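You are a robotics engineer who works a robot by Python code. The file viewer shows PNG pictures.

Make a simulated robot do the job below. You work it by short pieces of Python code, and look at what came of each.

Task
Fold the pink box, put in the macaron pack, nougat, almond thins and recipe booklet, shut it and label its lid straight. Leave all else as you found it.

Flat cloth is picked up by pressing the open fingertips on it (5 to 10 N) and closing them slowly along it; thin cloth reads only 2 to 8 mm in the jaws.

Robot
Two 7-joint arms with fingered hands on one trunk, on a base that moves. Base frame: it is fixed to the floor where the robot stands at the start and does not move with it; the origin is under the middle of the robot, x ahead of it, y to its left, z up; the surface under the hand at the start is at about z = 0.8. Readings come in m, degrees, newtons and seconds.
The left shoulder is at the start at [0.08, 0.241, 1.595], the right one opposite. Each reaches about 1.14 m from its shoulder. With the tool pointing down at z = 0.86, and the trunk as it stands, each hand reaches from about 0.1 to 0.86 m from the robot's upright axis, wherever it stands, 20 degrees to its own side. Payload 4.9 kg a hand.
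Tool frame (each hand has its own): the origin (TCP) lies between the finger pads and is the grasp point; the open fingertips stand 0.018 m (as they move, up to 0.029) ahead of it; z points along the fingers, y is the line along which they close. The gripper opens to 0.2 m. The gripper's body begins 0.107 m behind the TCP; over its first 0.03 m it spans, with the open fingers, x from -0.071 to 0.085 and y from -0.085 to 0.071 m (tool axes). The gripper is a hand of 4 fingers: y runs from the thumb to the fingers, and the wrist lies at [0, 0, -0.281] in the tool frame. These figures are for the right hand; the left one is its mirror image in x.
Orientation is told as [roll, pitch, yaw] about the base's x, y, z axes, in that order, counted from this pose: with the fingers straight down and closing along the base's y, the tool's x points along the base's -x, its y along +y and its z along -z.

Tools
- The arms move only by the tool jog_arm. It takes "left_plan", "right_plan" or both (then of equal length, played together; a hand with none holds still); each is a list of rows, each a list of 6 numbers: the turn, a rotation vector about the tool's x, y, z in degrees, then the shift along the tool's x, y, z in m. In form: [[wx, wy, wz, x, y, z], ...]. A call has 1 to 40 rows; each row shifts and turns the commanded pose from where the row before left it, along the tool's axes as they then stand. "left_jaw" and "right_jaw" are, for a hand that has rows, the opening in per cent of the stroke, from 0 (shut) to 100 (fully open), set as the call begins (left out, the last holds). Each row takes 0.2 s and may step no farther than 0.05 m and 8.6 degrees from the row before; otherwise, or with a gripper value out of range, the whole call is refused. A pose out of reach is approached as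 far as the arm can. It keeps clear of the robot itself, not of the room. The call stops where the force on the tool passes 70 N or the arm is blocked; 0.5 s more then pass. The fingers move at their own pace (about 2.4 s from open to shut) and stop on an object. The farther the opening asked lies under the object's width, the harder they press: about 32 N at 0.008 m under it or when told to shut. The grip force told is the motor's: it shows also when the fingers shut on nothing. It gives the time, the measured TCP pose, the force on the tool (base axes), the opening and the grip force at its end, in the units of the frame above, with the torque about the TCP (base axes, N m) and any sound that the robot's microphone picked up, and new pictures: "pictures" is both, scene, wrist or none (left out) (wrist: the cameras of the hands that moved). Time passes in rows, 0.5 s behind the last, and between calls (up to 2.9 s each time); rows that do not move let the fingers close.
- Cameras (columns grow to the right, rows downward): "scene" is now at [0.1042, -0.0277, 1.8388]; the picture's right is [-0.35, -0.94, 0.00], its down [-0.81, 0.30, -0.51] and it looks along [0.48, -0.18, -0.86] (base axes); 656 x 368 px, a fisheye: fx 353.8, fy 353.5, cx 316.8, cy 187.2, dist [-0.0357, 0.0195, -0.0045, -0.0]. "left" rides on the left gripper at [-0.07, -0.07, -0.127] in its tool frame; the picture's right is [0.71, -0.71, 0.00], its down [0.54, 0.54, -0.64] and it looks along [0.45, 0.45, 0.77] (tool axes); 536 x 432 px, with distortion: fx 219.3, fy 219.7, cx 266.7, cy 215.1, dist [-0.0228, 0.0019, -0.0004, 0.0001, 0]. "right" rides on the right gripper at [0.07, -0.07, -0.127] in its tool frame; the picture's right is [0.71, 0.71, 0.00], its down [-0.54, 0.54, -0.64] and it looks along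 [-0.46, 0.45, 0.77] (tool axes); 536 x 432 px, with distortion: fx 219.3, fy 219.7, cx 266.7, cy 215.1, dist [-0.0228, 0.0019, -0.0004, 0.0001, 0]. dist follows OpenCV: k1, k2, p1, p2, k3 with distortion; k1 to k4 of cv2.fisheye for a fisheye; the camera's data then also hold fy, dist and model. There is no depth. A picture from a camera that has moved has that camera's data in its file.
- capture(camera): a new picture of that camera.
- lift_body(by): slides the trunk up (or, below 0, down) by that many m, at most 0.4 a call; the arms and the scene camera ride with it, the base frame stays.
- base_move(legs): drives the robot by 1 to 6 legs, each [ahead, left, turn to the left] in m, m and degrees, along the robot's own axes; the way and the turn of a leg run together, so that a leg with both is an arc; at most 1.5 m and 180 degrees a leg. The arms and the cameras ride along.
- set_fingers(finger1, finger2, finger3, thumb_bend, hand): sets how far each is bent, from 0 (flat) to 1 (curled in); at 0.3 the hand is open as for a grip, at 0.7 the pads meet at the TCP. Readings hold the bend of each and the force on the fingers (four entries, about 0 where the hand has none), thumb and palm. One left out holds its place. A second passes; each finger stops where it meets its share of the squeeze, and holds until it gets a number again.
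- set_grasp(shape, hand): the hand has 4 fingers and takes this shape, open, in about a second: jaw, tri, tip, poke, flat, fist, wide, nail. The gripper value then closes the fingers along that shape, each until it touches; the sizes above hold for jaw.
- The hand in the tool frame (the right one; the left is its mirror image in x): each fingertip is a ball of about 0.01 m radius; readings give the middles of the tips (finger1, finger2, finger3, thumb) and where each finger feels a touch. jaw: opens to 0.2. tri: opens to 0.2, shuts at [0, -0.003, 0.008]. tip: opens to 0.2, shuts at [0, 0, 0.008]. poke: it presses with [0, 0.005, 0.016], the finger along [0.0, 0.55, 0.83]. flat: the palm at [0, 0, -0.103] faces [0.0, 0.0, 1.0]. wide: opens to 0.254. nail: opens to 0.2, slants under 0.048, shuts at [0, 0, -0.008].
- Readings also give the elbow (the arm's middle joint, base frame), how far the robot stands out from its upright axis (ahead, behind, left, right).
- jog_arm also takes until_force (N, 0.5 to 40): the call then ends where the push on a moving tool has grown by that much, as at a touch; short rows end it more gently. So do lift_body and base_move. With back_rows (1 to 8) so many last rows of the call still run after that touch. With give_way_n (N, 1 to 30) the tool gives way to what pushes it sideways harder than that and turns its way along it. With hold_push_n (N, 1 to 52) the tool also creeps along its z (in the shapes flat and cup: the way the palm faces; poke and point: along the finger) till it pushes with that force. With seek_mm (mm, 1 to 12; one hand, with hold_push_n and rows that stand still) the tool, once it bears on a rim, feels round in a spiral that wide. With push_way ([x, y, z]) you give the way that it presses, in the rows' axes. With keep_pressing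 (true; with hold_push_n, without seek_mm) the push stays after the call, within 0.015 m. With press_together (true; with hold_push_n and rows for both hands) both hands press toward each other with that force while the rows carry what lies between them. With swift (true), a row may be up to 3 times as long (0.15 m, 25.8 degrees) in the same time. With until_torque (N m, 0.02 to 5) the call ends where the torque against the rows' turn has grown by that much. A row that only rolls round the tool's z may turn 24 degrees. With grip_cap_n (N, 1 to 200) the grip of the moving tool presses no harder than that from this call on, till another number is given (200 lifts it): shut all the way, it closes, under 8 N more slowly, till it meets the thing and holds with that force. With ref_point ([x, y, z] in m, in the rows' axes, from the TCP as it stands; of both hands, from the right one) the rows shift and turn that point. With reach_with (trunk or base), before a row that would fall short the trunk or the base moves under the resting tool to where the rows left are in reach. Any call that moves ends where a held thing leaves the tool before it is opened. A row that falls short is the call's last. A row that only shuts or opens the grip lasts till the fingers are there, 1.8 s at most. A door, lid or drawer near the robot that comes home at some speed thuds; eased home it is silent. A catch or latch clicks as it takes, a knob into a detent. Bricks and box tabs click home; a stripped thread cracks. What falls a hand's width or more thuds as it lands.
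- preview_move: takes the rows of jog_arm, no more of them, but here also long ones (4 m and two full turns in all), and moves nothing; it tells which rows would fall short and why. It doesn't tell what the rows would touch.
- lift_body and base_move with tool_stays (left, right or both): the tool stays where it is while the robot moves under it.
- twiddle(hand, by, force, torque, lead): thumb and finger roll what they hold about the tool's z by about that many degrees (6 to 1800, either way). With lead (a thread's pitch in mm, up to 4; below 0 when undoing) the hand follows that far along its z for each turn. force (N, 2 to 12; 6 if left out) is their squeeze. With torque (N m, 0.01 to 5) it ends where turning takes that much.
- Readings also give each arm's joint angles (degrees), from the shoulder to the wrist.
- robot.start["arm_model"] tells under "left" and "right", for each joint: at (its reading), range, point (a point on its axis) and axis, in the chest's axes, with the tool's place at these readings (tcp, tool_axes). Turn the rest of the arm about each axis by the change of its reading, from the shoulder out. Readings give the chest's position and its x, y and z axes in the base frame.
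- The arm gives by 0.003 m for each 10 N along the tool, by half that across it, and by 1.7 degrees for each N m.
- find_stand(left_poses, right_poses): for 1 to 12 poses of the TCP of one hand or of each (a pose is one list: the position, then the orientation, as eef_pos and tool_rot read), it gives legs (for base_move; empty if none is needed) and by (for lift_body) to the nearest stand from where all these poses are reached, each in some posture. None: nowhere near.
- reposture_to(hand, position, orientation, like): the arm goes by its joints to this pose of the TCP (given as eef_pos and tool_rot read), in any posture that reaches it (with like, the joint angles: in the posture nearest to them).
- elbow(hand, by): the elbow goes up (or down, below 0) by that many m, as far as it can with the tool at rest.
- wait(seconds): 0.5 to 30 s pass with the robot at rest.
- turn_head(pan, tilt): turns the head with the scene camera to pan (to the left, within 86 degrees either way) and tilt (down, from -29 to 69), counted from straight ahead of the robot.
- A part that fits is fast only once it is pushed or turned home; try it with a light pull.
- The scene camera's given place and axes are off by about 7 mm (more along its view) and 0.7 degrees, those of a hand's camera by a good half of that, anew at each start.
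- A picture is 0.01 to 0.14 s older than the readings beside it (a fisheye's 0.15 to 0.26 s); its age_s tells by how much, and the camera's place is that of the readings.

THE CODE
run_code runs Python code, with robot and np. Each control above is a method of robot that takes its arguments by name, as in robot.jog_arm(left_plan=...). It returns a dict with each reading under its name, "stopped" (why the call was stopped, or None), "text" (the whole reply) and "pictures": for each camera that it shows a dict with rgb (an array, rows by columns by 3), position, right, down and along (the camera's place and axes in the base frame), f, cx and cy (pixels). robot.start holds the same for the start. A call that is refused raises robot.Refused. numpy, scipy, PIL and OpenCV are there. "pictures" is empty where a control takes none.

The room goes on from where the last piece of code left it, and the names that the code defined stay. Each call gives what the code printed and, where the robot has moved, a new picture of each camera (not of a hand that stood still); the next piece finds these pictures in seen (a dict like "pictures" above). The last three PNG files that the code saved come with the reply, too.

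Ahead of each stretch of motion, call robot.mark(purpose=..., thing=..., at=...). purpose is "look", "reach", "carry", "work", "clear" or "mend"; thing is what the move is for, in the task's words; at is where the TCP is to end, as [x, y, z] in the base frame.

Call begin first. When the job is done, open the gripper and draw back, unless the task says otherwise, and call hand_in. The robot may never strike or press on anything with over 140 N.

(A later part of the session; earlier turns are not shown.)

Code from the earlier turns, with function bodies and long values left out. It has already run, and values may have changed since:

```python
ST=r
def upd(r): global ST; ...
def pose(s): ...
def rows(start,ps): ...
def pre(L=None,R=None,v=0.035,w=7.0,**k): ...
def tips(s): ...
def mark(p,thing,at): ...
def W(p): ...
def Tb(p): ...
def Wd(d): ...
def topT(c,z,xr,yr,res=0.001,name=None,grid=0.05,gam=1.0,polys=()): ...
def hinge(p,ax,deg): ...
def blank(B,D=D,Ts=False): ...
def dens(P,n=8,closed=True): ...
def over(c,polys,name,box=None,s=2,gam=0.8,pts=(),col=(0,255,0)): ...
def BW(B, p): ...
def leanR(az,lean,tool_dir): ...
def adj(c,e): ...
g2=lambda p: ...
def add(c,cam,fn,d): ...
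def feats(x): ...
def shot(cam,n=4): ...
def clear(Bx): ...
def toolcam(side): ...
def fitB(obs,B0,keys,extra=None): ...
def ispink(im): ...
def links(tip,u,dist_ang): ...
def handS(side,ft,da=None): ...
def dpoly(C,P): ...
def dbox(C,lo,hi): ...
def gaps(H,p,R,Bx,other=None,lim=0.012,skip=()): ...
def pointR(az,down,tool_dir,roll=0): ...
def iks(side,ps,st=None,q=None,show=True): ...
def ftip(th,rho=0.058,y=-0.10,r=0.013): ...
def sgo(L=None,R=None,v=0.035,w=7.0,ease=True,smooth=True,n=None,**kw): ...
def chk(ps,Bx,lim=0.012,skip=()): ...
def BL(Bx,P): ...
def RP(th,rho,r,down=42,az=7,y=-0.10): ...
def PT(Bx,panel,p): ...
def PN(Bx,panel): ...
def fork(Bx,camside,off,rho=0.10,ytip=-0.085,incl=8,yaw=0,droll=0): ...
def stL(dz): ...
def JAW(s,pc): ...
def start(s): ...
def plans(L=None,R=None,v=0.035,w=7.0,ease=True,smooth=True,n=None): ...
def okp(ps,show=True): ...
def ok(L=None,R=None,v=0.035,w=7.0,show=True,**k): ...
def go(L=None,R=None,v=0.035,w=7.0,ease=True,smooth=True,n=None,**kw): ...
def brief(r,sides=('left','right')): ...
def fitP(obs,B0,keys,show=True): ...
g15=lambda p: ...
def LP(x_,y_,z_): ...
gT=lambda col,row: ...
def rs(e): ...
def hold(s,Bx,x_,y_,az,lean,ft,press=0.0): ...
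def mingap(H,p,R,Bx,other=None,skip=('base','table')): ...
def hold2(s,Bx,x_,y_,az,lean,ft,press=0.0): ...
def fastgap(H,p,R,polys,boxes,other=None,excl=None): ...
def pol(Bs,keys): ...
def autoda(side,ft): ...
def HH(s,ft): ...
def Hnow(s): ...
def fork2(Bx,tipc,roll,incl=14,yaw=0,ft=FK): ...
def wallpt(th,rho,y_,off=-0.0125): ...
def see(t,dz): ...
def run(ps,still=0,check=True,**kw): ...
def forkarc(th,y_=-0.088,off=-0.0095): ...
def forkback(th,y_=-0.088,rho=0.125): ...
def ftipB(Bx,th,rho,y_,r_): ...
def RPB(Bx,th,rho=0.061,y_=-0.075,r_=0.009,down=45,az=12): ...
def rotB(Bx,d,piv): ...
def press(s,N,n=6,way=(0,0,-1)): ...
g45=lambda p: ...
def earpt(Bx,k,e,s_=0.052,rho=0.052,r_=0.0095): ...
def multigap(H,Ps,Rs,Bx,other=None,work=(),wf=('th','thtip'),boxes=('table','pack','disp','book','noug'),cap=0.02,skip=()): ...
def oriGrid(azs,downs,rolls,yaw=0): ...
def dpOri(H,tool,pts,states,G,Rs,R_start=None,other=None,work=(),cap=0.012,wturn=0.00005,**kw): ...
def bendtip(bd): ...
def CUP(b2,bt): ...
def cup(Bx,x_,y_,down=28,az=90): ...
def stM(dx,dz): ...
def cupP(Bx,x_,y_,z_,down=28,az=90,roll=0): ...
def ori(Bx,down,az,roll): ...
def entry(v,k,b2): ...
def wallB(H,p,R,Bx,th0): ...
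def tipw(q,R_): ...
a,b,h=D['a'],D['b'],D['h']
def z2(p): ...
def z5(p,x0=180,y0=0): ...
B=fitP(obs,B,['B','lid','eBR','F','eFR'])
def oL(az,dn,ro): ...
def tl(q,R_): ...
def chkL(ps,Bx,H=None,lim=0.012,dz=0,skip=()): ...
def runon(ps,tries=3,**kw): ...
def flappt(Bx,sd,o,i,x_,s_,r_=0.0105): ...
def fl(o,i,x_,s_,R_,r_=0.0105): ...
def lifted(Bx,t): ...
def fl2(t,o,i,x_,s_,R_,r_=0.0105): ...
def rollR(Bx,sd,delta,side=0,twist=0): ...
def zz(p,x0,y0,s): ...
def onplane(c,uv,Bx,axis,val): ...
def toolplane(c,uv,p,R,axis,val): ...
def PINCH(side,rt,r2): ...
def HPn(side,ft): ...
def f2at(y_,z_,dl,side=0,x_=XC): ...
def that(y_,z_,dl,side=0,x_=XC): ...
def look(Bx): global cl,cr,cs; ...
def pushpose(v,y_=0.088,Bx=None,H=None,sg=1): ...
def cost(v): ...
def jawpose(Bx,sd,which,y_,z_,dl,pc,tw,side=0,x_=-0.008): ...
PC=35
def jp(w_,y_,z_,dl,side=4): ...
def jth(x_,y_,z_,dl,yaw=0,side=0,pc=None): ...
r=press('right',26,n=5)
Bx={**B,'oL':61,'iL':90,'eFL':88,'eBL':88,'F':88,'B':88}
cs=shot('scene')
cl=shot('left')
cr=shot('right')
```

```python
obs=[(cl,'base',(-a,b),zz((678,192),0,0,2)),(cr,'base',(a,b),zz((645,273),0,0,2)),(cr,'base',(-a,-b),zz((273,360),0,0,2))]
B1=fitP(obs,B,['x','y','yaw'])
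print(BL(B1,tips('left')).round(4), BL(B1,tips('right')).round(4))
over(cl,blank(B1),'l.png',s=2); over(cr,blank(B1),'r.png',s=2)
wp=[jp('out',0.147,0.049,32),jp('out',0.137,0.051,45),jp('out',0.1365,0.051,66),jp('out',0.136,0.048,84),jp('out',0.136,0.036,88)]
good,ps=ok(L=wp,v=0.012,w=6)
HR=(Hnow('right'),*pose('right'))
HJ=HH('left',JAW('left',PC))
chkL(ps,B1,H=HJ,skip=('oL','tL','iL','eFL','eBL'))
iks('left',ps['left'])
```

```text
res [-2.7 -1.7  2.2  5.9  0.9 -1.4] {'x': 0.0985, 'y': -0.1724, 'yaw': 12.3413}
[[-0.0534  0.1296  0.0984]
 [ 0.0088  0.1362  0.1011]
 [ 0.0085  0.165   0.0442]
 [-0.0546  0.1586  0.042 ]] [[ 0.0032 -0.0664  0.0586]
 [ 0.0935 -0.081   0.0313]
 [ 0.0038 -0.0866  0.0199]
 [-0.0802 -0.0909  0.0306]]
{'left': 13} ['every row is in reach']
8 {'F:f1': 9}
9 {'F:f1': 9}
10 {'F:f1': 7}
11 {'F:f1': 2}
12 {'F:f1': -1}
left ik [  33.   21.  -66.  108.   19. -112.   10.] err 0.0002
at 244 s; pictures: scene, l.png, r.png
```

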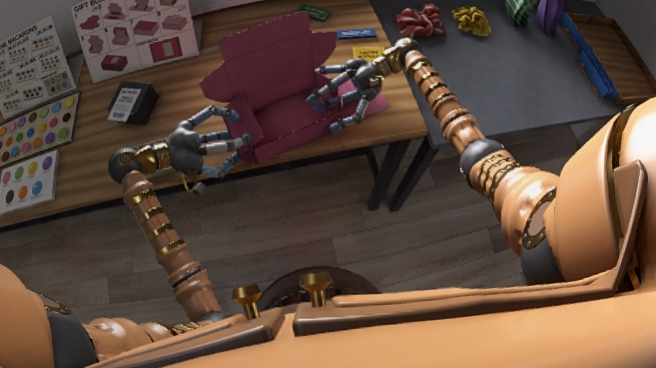

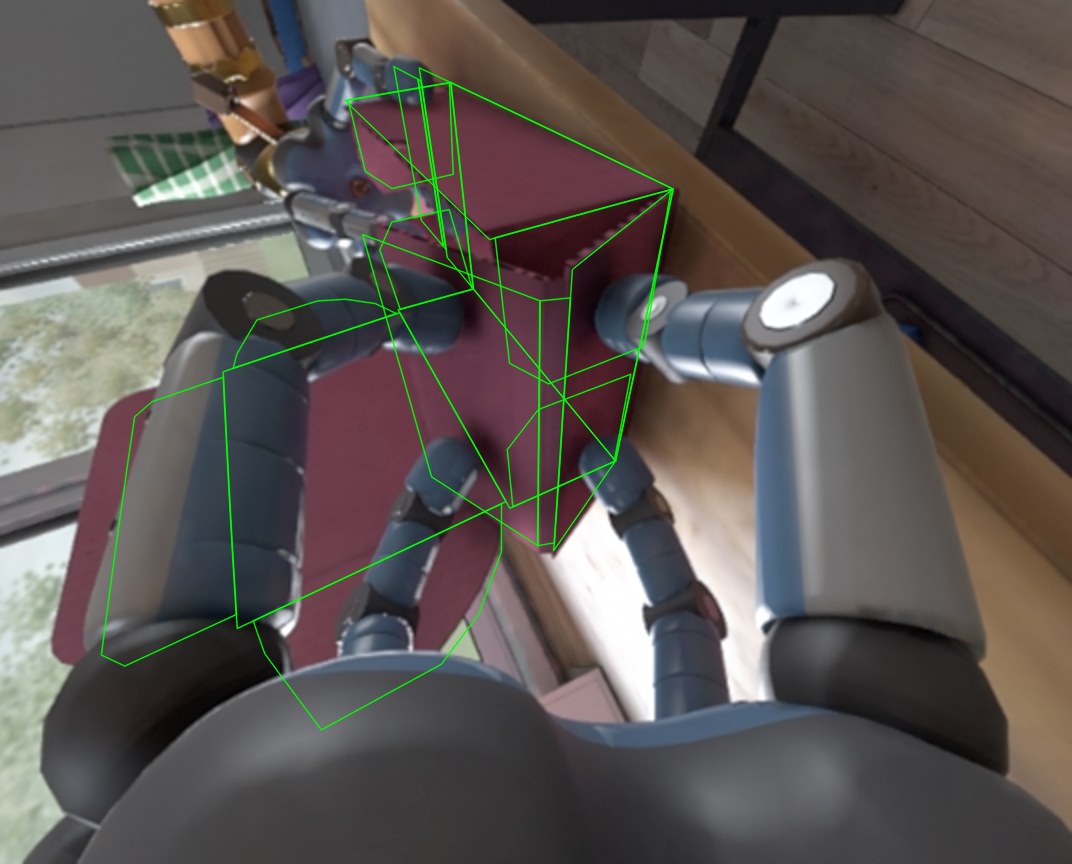

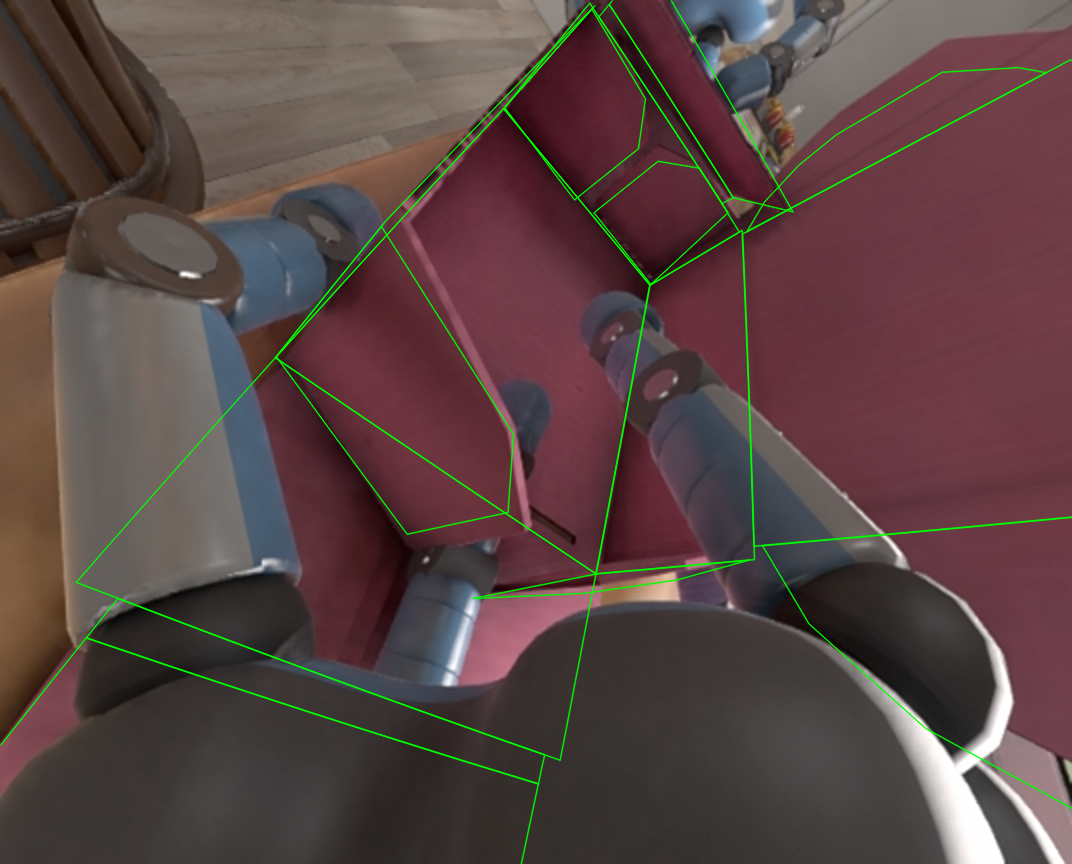

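```python
B.update(x=0.0955,y=-0.172,yaw=13.5)
def jp(w_,y_,z_,dl,side=3,x_=-0.003,pc=None): return jawpose(B,'L',w_,y_,z_,dl,pc or PC,-45,side=side,x_=x_)
wp=[jp('out',0.148,0.048,32,x_=-0.012),jp('out',0.138,0.050,45,x_=-0.008),jp('out',0.1365,0.051,66),jp('out',0.136,0.048,83),jp('out',0.136,0.040,87)]
good,ps=ok(L=wp,v=0.012,w=6)
chkL(ps,B,H=HJ,skip=('oL','tL','iL','eFL','eBL'))
mark('work','pink box left side wall',wp[-1][0])
r=runon(ps,until_force=14)
print(BL(B,tips('left')).round(4)); print(ST['left_touch'])
B.update(oL=90,iL=135); look(B)
```

```text
{'left': 13} ['every row is in reach']
  err left [-0.5 -0.8  3.4] 0.3
t 247.3 stopped: None
  left [ 0.0671 -0.0719  0.057 ] F(table) [-0.9  0.5  1.7] w 0.0712 ff [1.5, 0.0, 0.7, 0.1, 1.4, 0.0] q [34, 23, -66, 108, 22, -112, 9]
    left_touch : [[-0.0427, -0.0051, 0.0196], None, [0.0384, 0.0066, 0.0082], [-0.0056, -0.0387, 0.0078]]
    right_still pressing with : 26
    right_touch : [None, [0.002, 0.088, 0.0103], [-0.0466, -0.0008, -0.0453], [0.0002, -0.0727, 0.0082]]
[[-0.0356  0.0725  0.0445]
 [ 0.027   0.0716  0.0484]
 [ 0.0283  0.1349  0.0449]
 [-0.0359  0.1349  0.0418]]
[[-0.0427, -0.0051, 0.0196], None, [0.0384, 0.0066, 0.0082], [-0.0056, -0.0387, 0.0078]]
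at 247 s; pictures: scene, left, c.png, b.png
```

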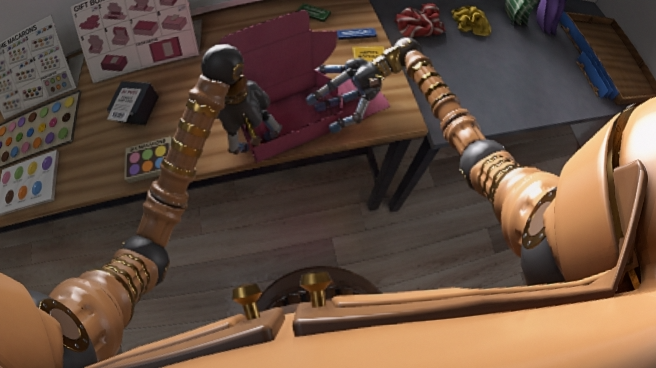

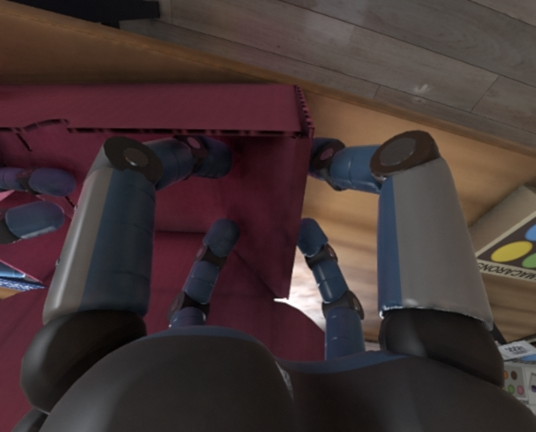

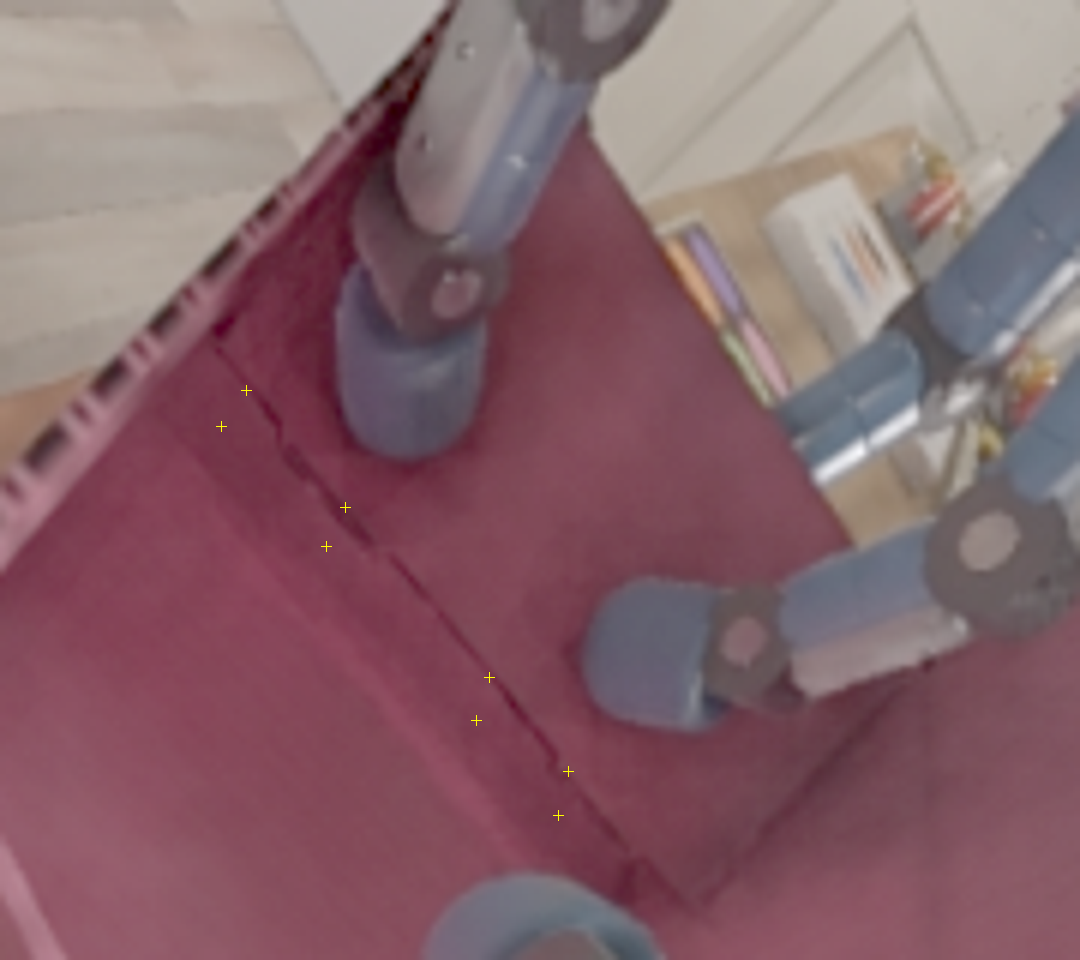

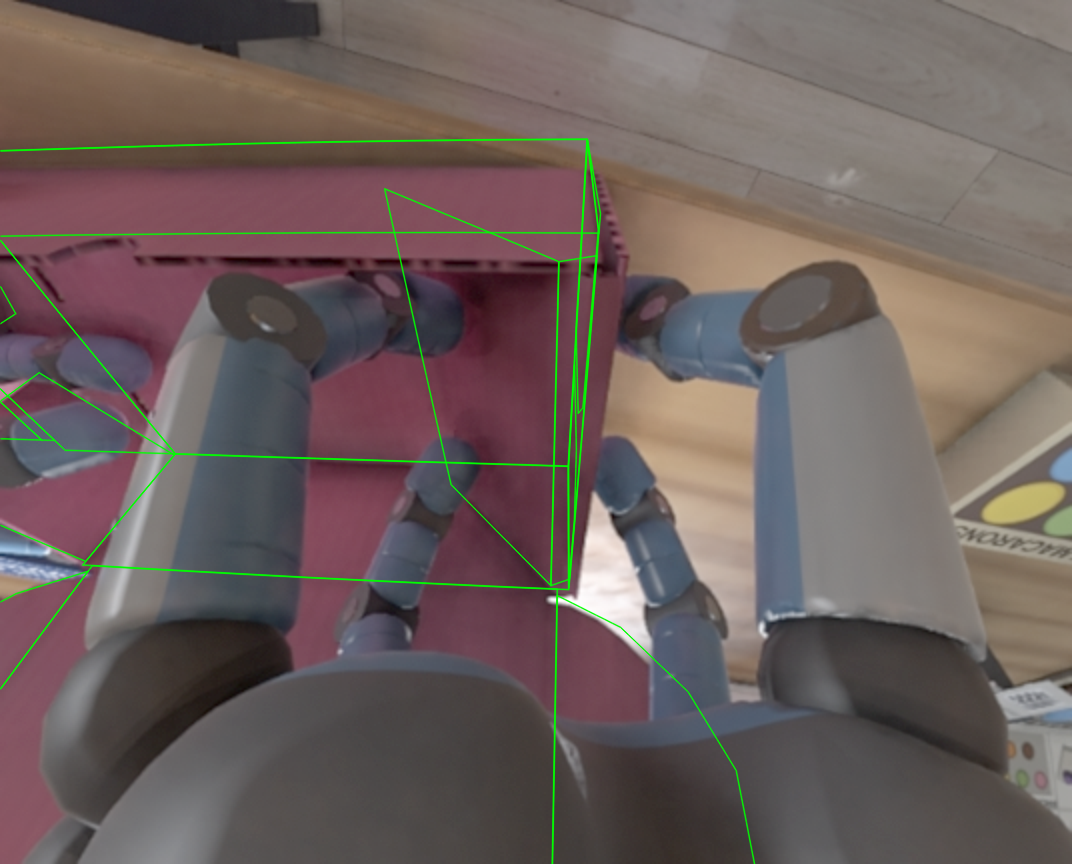

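```python
B.update(x=0.099,y=-0.1722,yaw=12.8)
p,R=pose('left'); print(BL(B,p))
def stat(sd='left'):
    print('tips',BL(B,tips(sd)).round(4).tolist()); print('ff',ST[sd+'_finger forces'],'w',ST[sd+'_grip_width'])
q=jp('out',0.1365,0.030,88,pc=22,x_=-0.004)
print(BL(B,q[0]))
r=go(L=[q],n=4,ease=False,left_jaw=0,until_force=15)
stat(); look(B)
```

```text
[-0.0089  0.1049  0.053 ]
[-0.0045  0.1142  0.0388]
  err left [ 0.5 -1.9  3.7] 0.4
t 248.4 stopped: None
  left [ 0.0698 -0.0638  0.0465] F(table) [ 0.3 -3.   0.9] w 0.0667 ff [0.9, 1.5, 0.0, 0.0, 0.1, 0.0] q [36, 23, -67, 108, 22, -111, 7]
    left_touch : [[-0.0358, -0.0058, 0.017], [0.0056, 0.0316, 0.0174], None, None]
    right_still pressing with : 26
    right_touch : [None, [0.002, 0.0881, 0.0096], [-0.0464, -0.001, -0.0457], [0.0, -0.0715, 0.0084]]
tips [[-0.0311, 0.0844, 0.0357], [0.0198, 0.0864, 0.0387], [0.0222, 0.1376, 0.0372], [-0.0317, 0.1393, 0.0348]]
ff [0.9, 1.5, 0.0, 0.0, 0.1, 0.0] w 0.0667
at 250 s; pictures: scene, left, c.png, b.png
```

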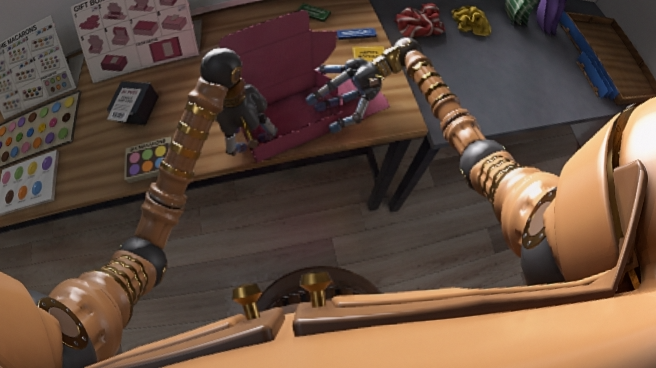

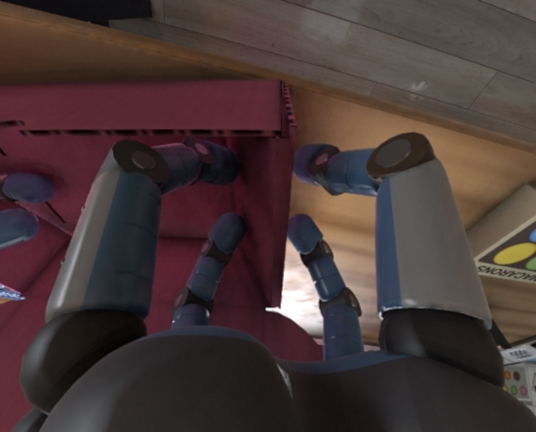

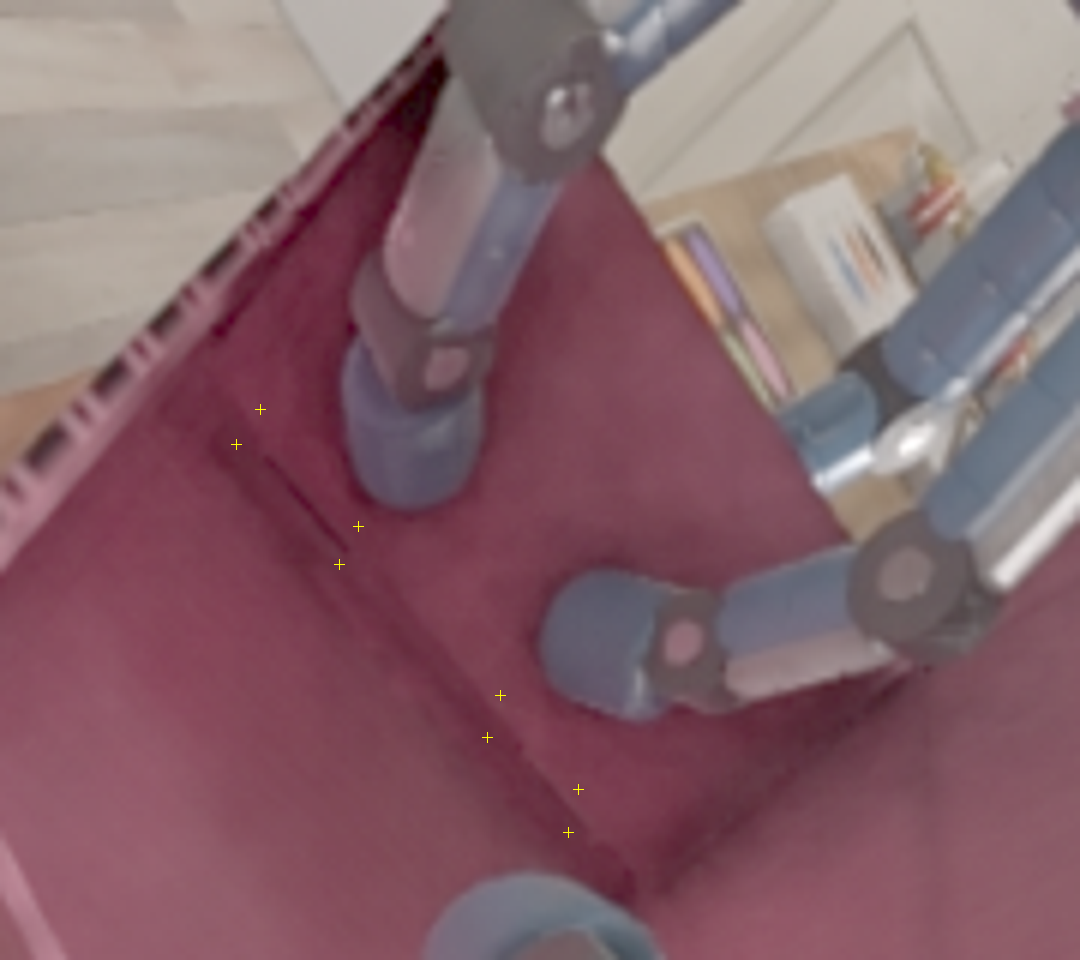

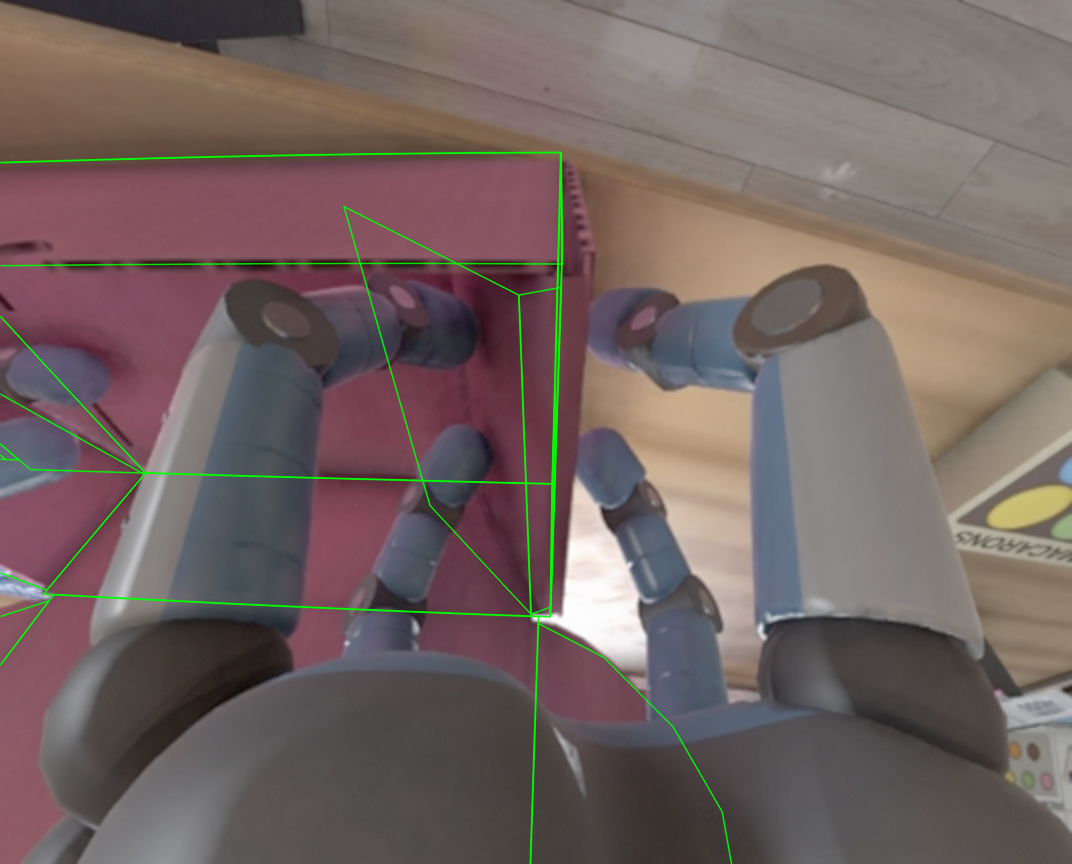

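```python
q=jp('out',0.1365,0.0165,88,pc=14,x_=-0.003)
print(BL(B,q[0]))
r=go(L=[q],n=4,ease=False,left_jaw=0,until_force=18)
stat(); look(B)
```

```text
[-0.0034  0.1198  0.0251]
  err left [ 1.9 -2.6  1.9] 0.4
t 253.8 stopped: None
  left [ 0.071  -0.0587  0.031 ] F(table) [ 2.1 -3.1  0.7] w 0.0593 ff [1.7, 2.5, 0.0, 0.1, 0.0, 0.1] q [37, 22, -68, 106, 21, -109, 6]
    left_touch : [[-0.0258, -0.0063, 0.0094], [0.005, 0.0254, 0.0099], None, None]
    right_still pressing with : 26
    right_touch : [None, [0.0017, 0.0879, 0.01], [-0.0477, -0.0011, -0.0458], [-0.0003, -0.0722, 0.0083]]
tips [[-0.0231, 0.0945, 0.0227], [0.0179, 0.0957, 0.0247], [0.0172, 0.137, 0.0244], [-0.0254, 0.1395, 0.0194]]
ff [1.7, 2.5, 0.0, 0.1, 0.0, 0.1] w 0.0593
at 254 s; pictures: scene, left, c.png, b.png
```

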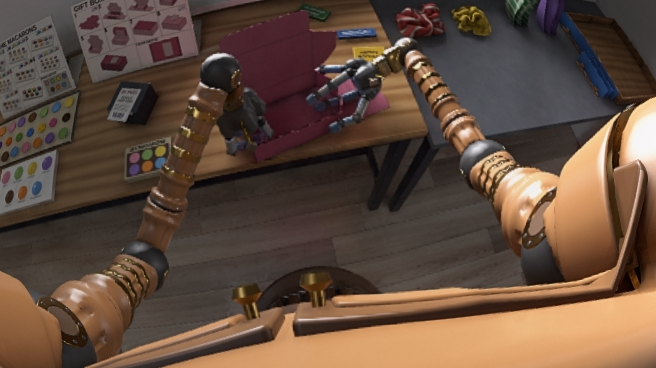

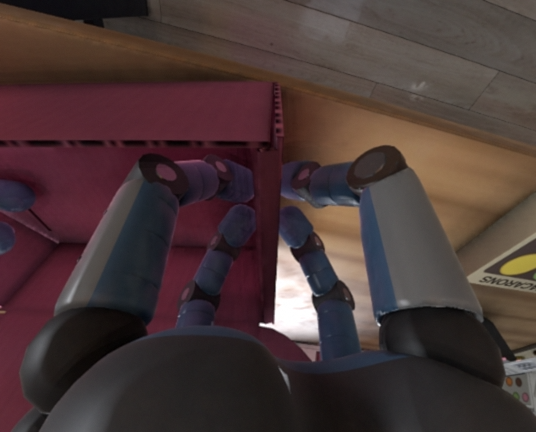

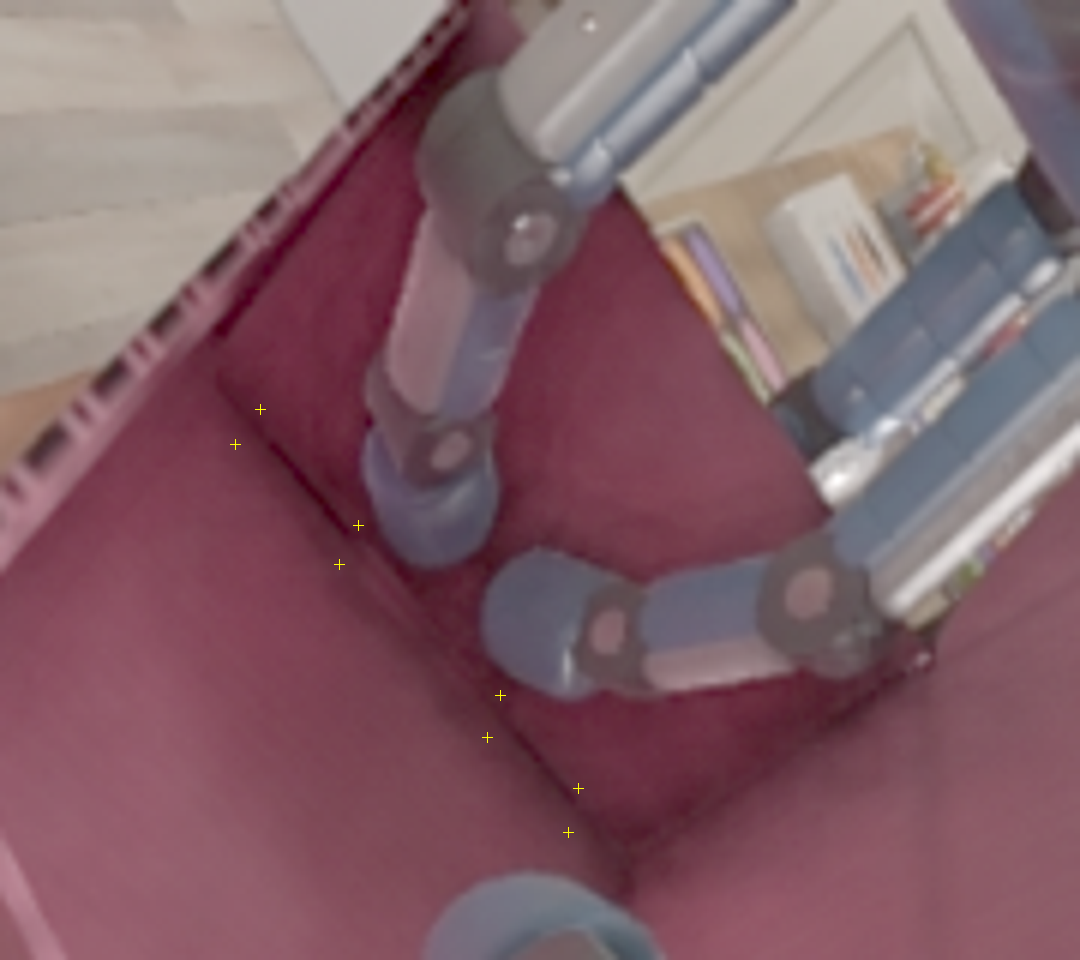

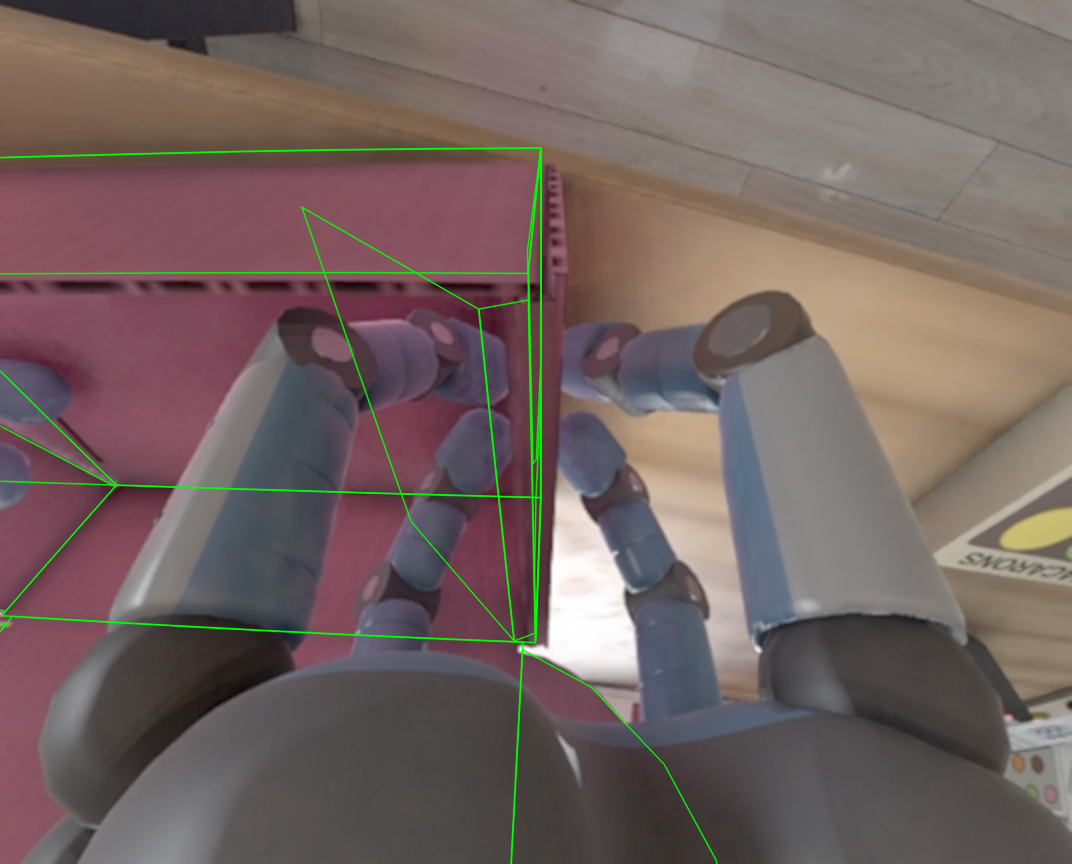

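```python
p,R=pose('left'); N_=PN(B,'base')
r=go(L=[(p+N_@[0,0.004,0],R)],n=3,ease=False,left_jaw=0,still=3)
stat(); look(B)
```

```text
err left [0.9 2.  0.1] 0.3
t 256.1 stopped: None
  left [ 0.071  -0.0528  0.0311] F(table) [ 3.  -1.1 -1.3] w 0.0376 ff [14.3, 16.2, 14.6, 0.1, 11.0, 0.0] q [37, 22, -68, 107, 20, -110, 6]
    left_touch : [[-0.0093, -0.0029, 0.0002], [0.0018, 0.0079, 0.001], [0.011, 0.0028, 0.0053], [-0.0059, -0.0134, 0.002]]
    right_still pressing with : 26
    right_touch : [None, [0.0022, 0.0887, 0.0106], [-0.0471, -0.0015, -0.0462], [0.0, -0.0712, 0.0075]]
tips [[-0.0105, 0.1124, 0.027], [0.0068, 0.1117, 0.027], [0.0082, 0.1343, 0.0273], [-0.0122, 0.1339, 0.0246]]
ff [14.3, 16.2, 14.6, 0.1, 11.0, 0.0] w 0.0376
at 256 s; pictures: scene, left, c.png, b.png
```

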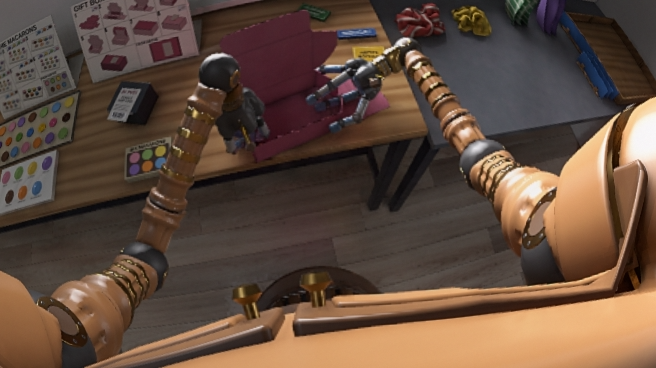

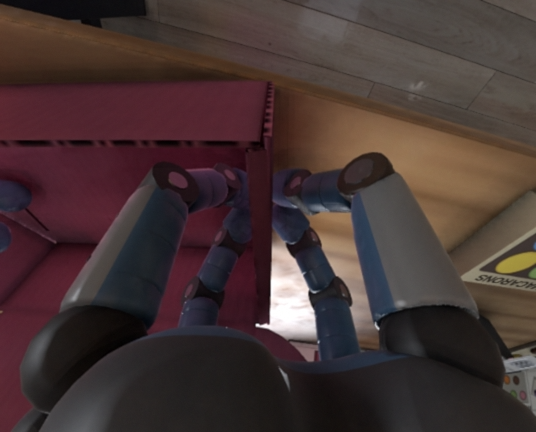

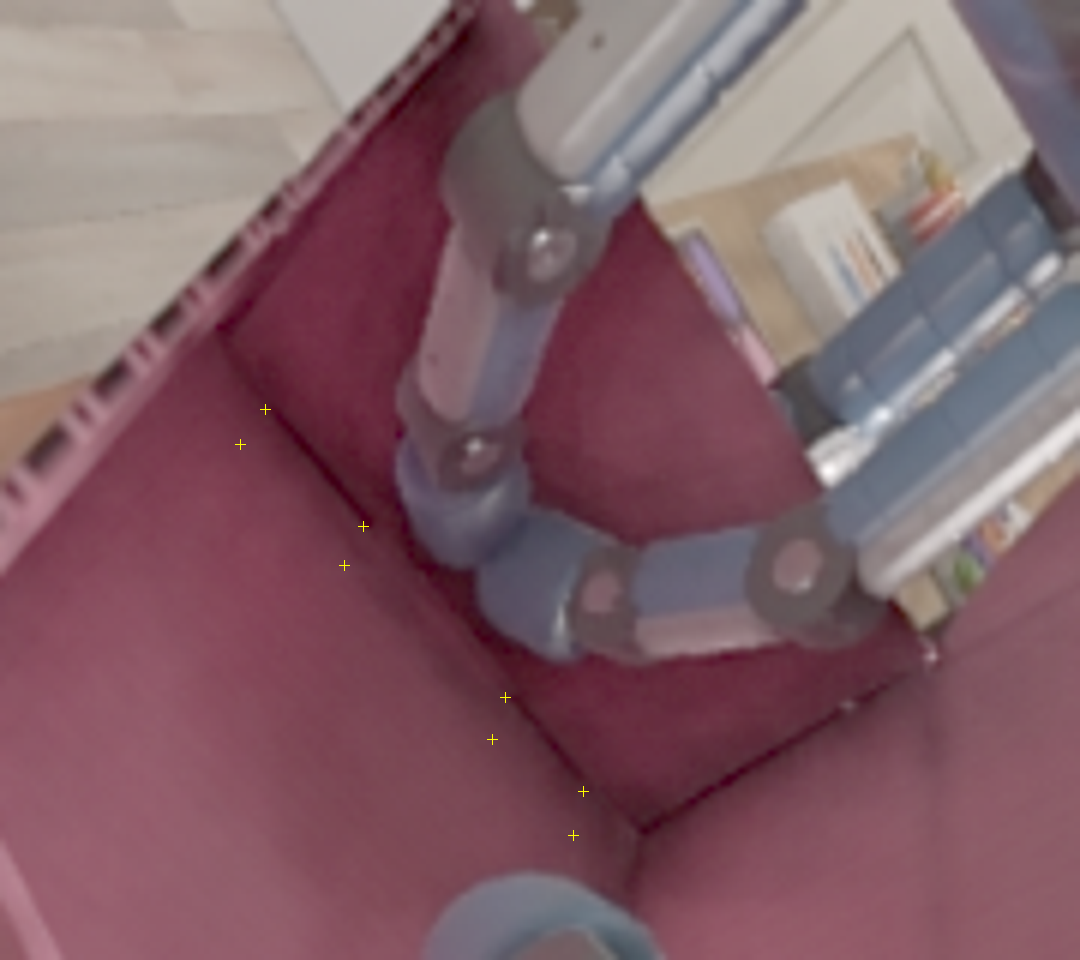

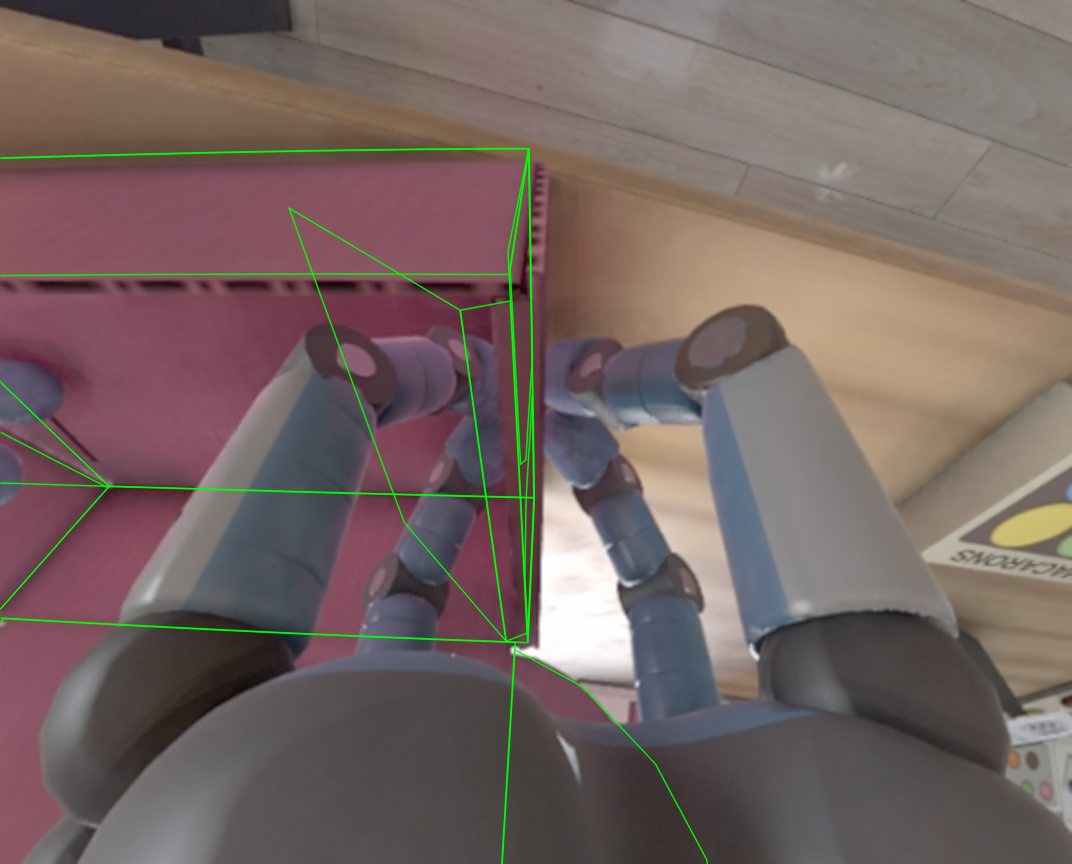

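```python
print(r['text']); print([k for k in robot.start.keys()])
```

```text
t: 256.1
left_eef_pos: [0.4737, -0.0662, 0.8311]
left_tool_rot: [3.8, 1.0, -133.9]
left_force: [2.2, -3.1, -1.7]
left_mean force: [2.66, -1.72, -1.3]
left_torque: [0.09, -0.02, -0.06]
left_grip_width: 0.0376
left_finger_force: 30.8
left_shape: jaw
left_bend: [0.71, 0.71, 0.71, 0.63]
left_finger forces: [14.3, 16.2, 14.6, 0.1, 11.0, 0.0]
left_fingertips: [[-0.014, 0.0004, -0.0001], [-0.0024, 0.0131, 0.0009], [0.0146, -0.0018, -0.0001], [-0.0001, -0.0161, 0.0014]]
left_touch: [[-0.0093, -0.0029, 0.0002], [0.0018, 0.0079, 0.001], [0.011, 0.0028, 0.0053], [-0.0059, -0.0134, 0.002]]
left_joint angles: [37.3, 21.6, -68.1, 106.7, 20.3, -109.7, 5.7]
left_elbow: [0.1903, 0.2362, 0.9834]
right_eef_pos: [0.4762, -0.2834, 0.8376]
right_tool_rot: [-0.6, 71.0, -87.6]
right_force: [-4.8, -1.1, 25.6]
right_mean force: [-4.85, -0.98, 26.68]
right_still pressing with: 26
right_torque: [-1.16, 0.03, 0.22]
right_grip_width: 0.0758
right_finger_force: 28.6
right_shape: fingers
right_bend: [0.57, 0.35, 0.67, 0.43]
right_finger forces: [0.1, 4.0, 28.6, 0.0, 25.4, 0.0]
right_fingertips: [[0.0327, 0.0053, 0.0187], [0.0019, 0.0954, 0.0103], [-0.0105, 0.0051, 0.0122], [-0.0007, -0.0791, 0.0086]]
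right_touch: [-, [0.0022, 0.0887, 0.0106], [-0.0471, -0.0015, -0.0462], [0.0, -0.0712, 0.0075]]
right_joint angles: [43.4, 33.4, -57.2, 59.9, 97.2, -97.0, -12.2]
right_elbow: [0.0924, -0.4757, 1.0346]
left joints allow a turn about the tool's z of: [230.0, -180.0]
trunk travel left (down, up): [-0.412, 0.428]
robot x, y, heading: [-0.115, -0.0284, -11.8]
stands out: [0.752, 0.3, 0.397, 0.479]
chest position: [-0.113, -0.0279, 1.3945]
chest axes: [[0.9788, -0.2048, -0.002], [0.2048, 0.9788, 0.0005], [0.0019, -0.0009, 1.0]]
head pan, tilt: [-11.9, 68.8]
['stopped', 'text', 't', 'left_eef_pos', 'left_tool_rot', 'left_force', 'left_torque', 'left_grip_width', 'left_finger_force', 'left_shape', 'left_bend', 'left_finger forces', 'left_fingertips', 'left_joint angles', 'left_elbow', 'right_eef_pos', 'right_tool_rot', 'right_force', 'right_torque', 'right_grip_width', 'right_finger_force', 'right_shape', 'right_bend', 'right_finger forces', 'right_fingertips', 'right_joint angles', 'right_elbow', 'trunk travel left (down, up)', 'robot x, y, heading', 'stands out', 'chest position', 'chest axes', 'head pan, tilt', 'pictures', 'arm_model']
at 256 s; pictures: none, as the robot has not moved
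```

```python
p,R=pose('left')
r=go(L=[(p+[0,0,-0.008],R)],n=4,ease=False,until_force=25,still=0)
stat(); look(B); print([l for l in r['text'].split('\n') if 'sound' in l or 'click' in l])
```

```text
err left [ 0.1 -1.6  5.3] 0.2
t 257.4 stopped: None
  left [ 0.0711 -0.0544  0.0284] F(table) [ 1.2 -0.4 10.5] w 0.0376 ff [19.9, 21.3, 20.5, 0.0, 16.0, 0.0] q [38, 21, -68, 106, 20, -109, 5]
    left_touch : [[-0.009, -0.0033, 0.002], [0.0015, 0.0083, 0.0022], [0.0098, 0.0014, 0.0066], [-0.0051, -0.0125, 0.0023]]
    right_still pressing with : 26
    right_touch : [None, [0.0018, 0.0887, 0.01], [-0.0471, -0.0005, -0.0454], [-0.0002, -0.0719, 0.0075]]
tips [[-0.0107, 0.1109, 0.0242], [0.0065, 0.1101, 0.0243], [0.0073, 0.1339, 0.0236], [-0.0127, 0.1331, 0.0217]]
ff [19.9, 21.3, 20.5, 0.0, 16.0, 0.0] w 0.0376
[]
at 257 s; pictures: scene, c.png, b.png
```

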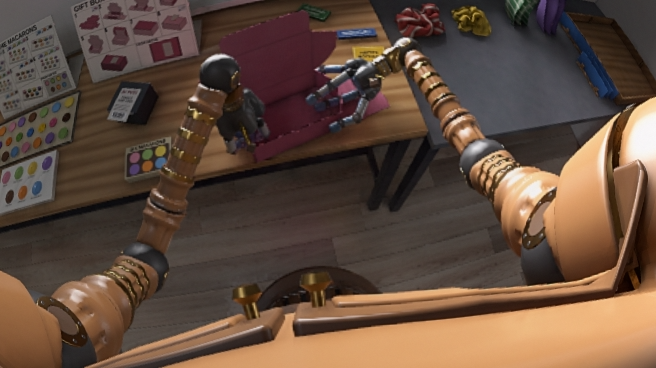

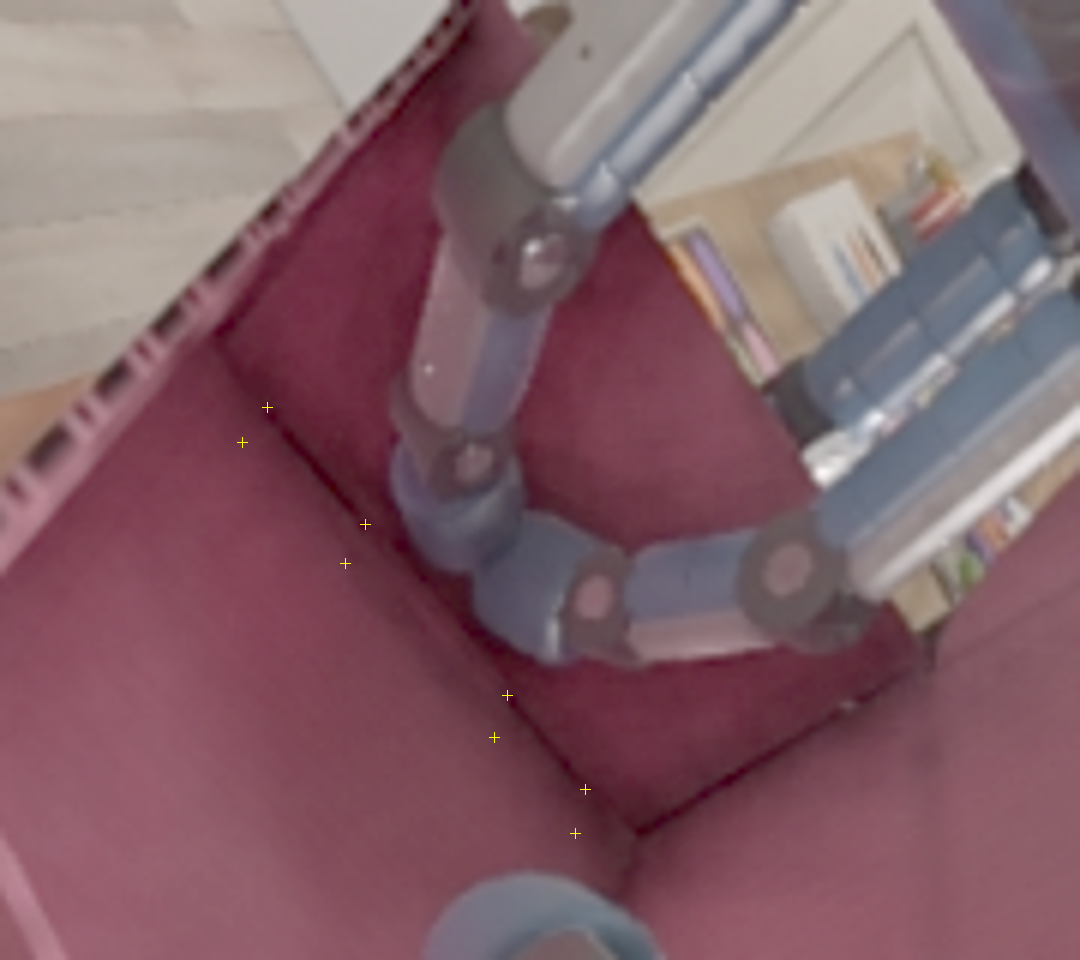

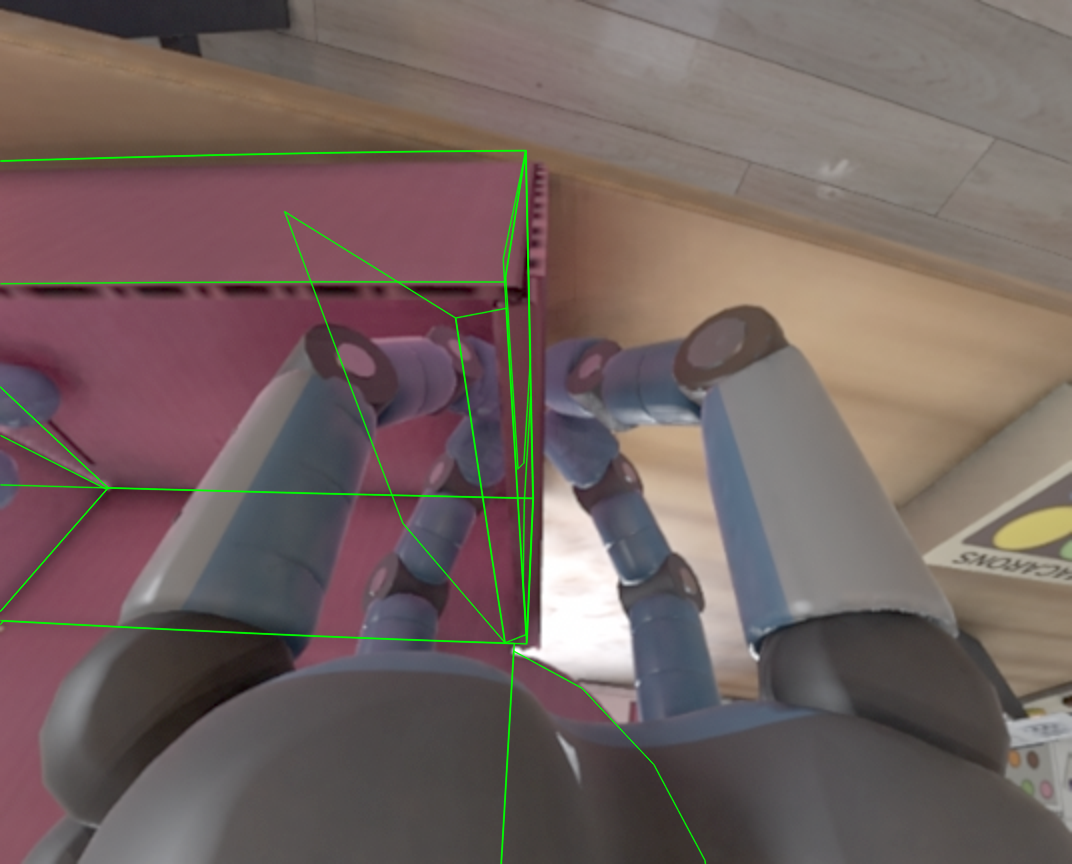

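```python
def snd(r): print('SOUND:',[l for l in r['text'].split('\n') if any(w_ in l.lower() for w_ in ('sound','click','thud','heard','micro'))])
p,R=start('left')
r=go(L=[(p+[0,0,-0.009],R)],n=4,ease=False,until_force=22,still=0)
stat(); snd(r); look(B)
```

```text
err left [ 0.1 -0.5 13.2] 0.4
t 258.4 stopped: None
  left [ 0.0711 -0.0533  0.0273] F(table) [-1.5 -1.4 27.4] w 0.0384 ff [25.3, 25.7, 17.6, 0.0, 20.7, 0.1] q [38, 21, -68, 106, 20, -109, 5]
    left_touch : [[-0.0089, 0.0001, 0.002], [-0.0006, 0.0083, 0.0013], [0.0075, -0.0001, 0.0048], [-0.0043, -0.012, 0.0011]]
    right_still pressing with : 26
    right_touch : [None, [0.0006, 0.0895, 0.0089], [-0.0469, -0.0009, -0.0458], [-0.0006, -0.0717, 0.0088]]
tips [[-0.0089, 0.1119, 0.0236], [0.0064, 0.1104, 0.0241], [0.0037, 0.135, 0.0234], [-0.012, 0.1337, 0.0221]]
ff [25.3, 25.7, 17.6, 0.0, 20.7, 0.1] w 0.0384
SOUND: []
at 258 s; pictures: scene, c.png, b.png
```

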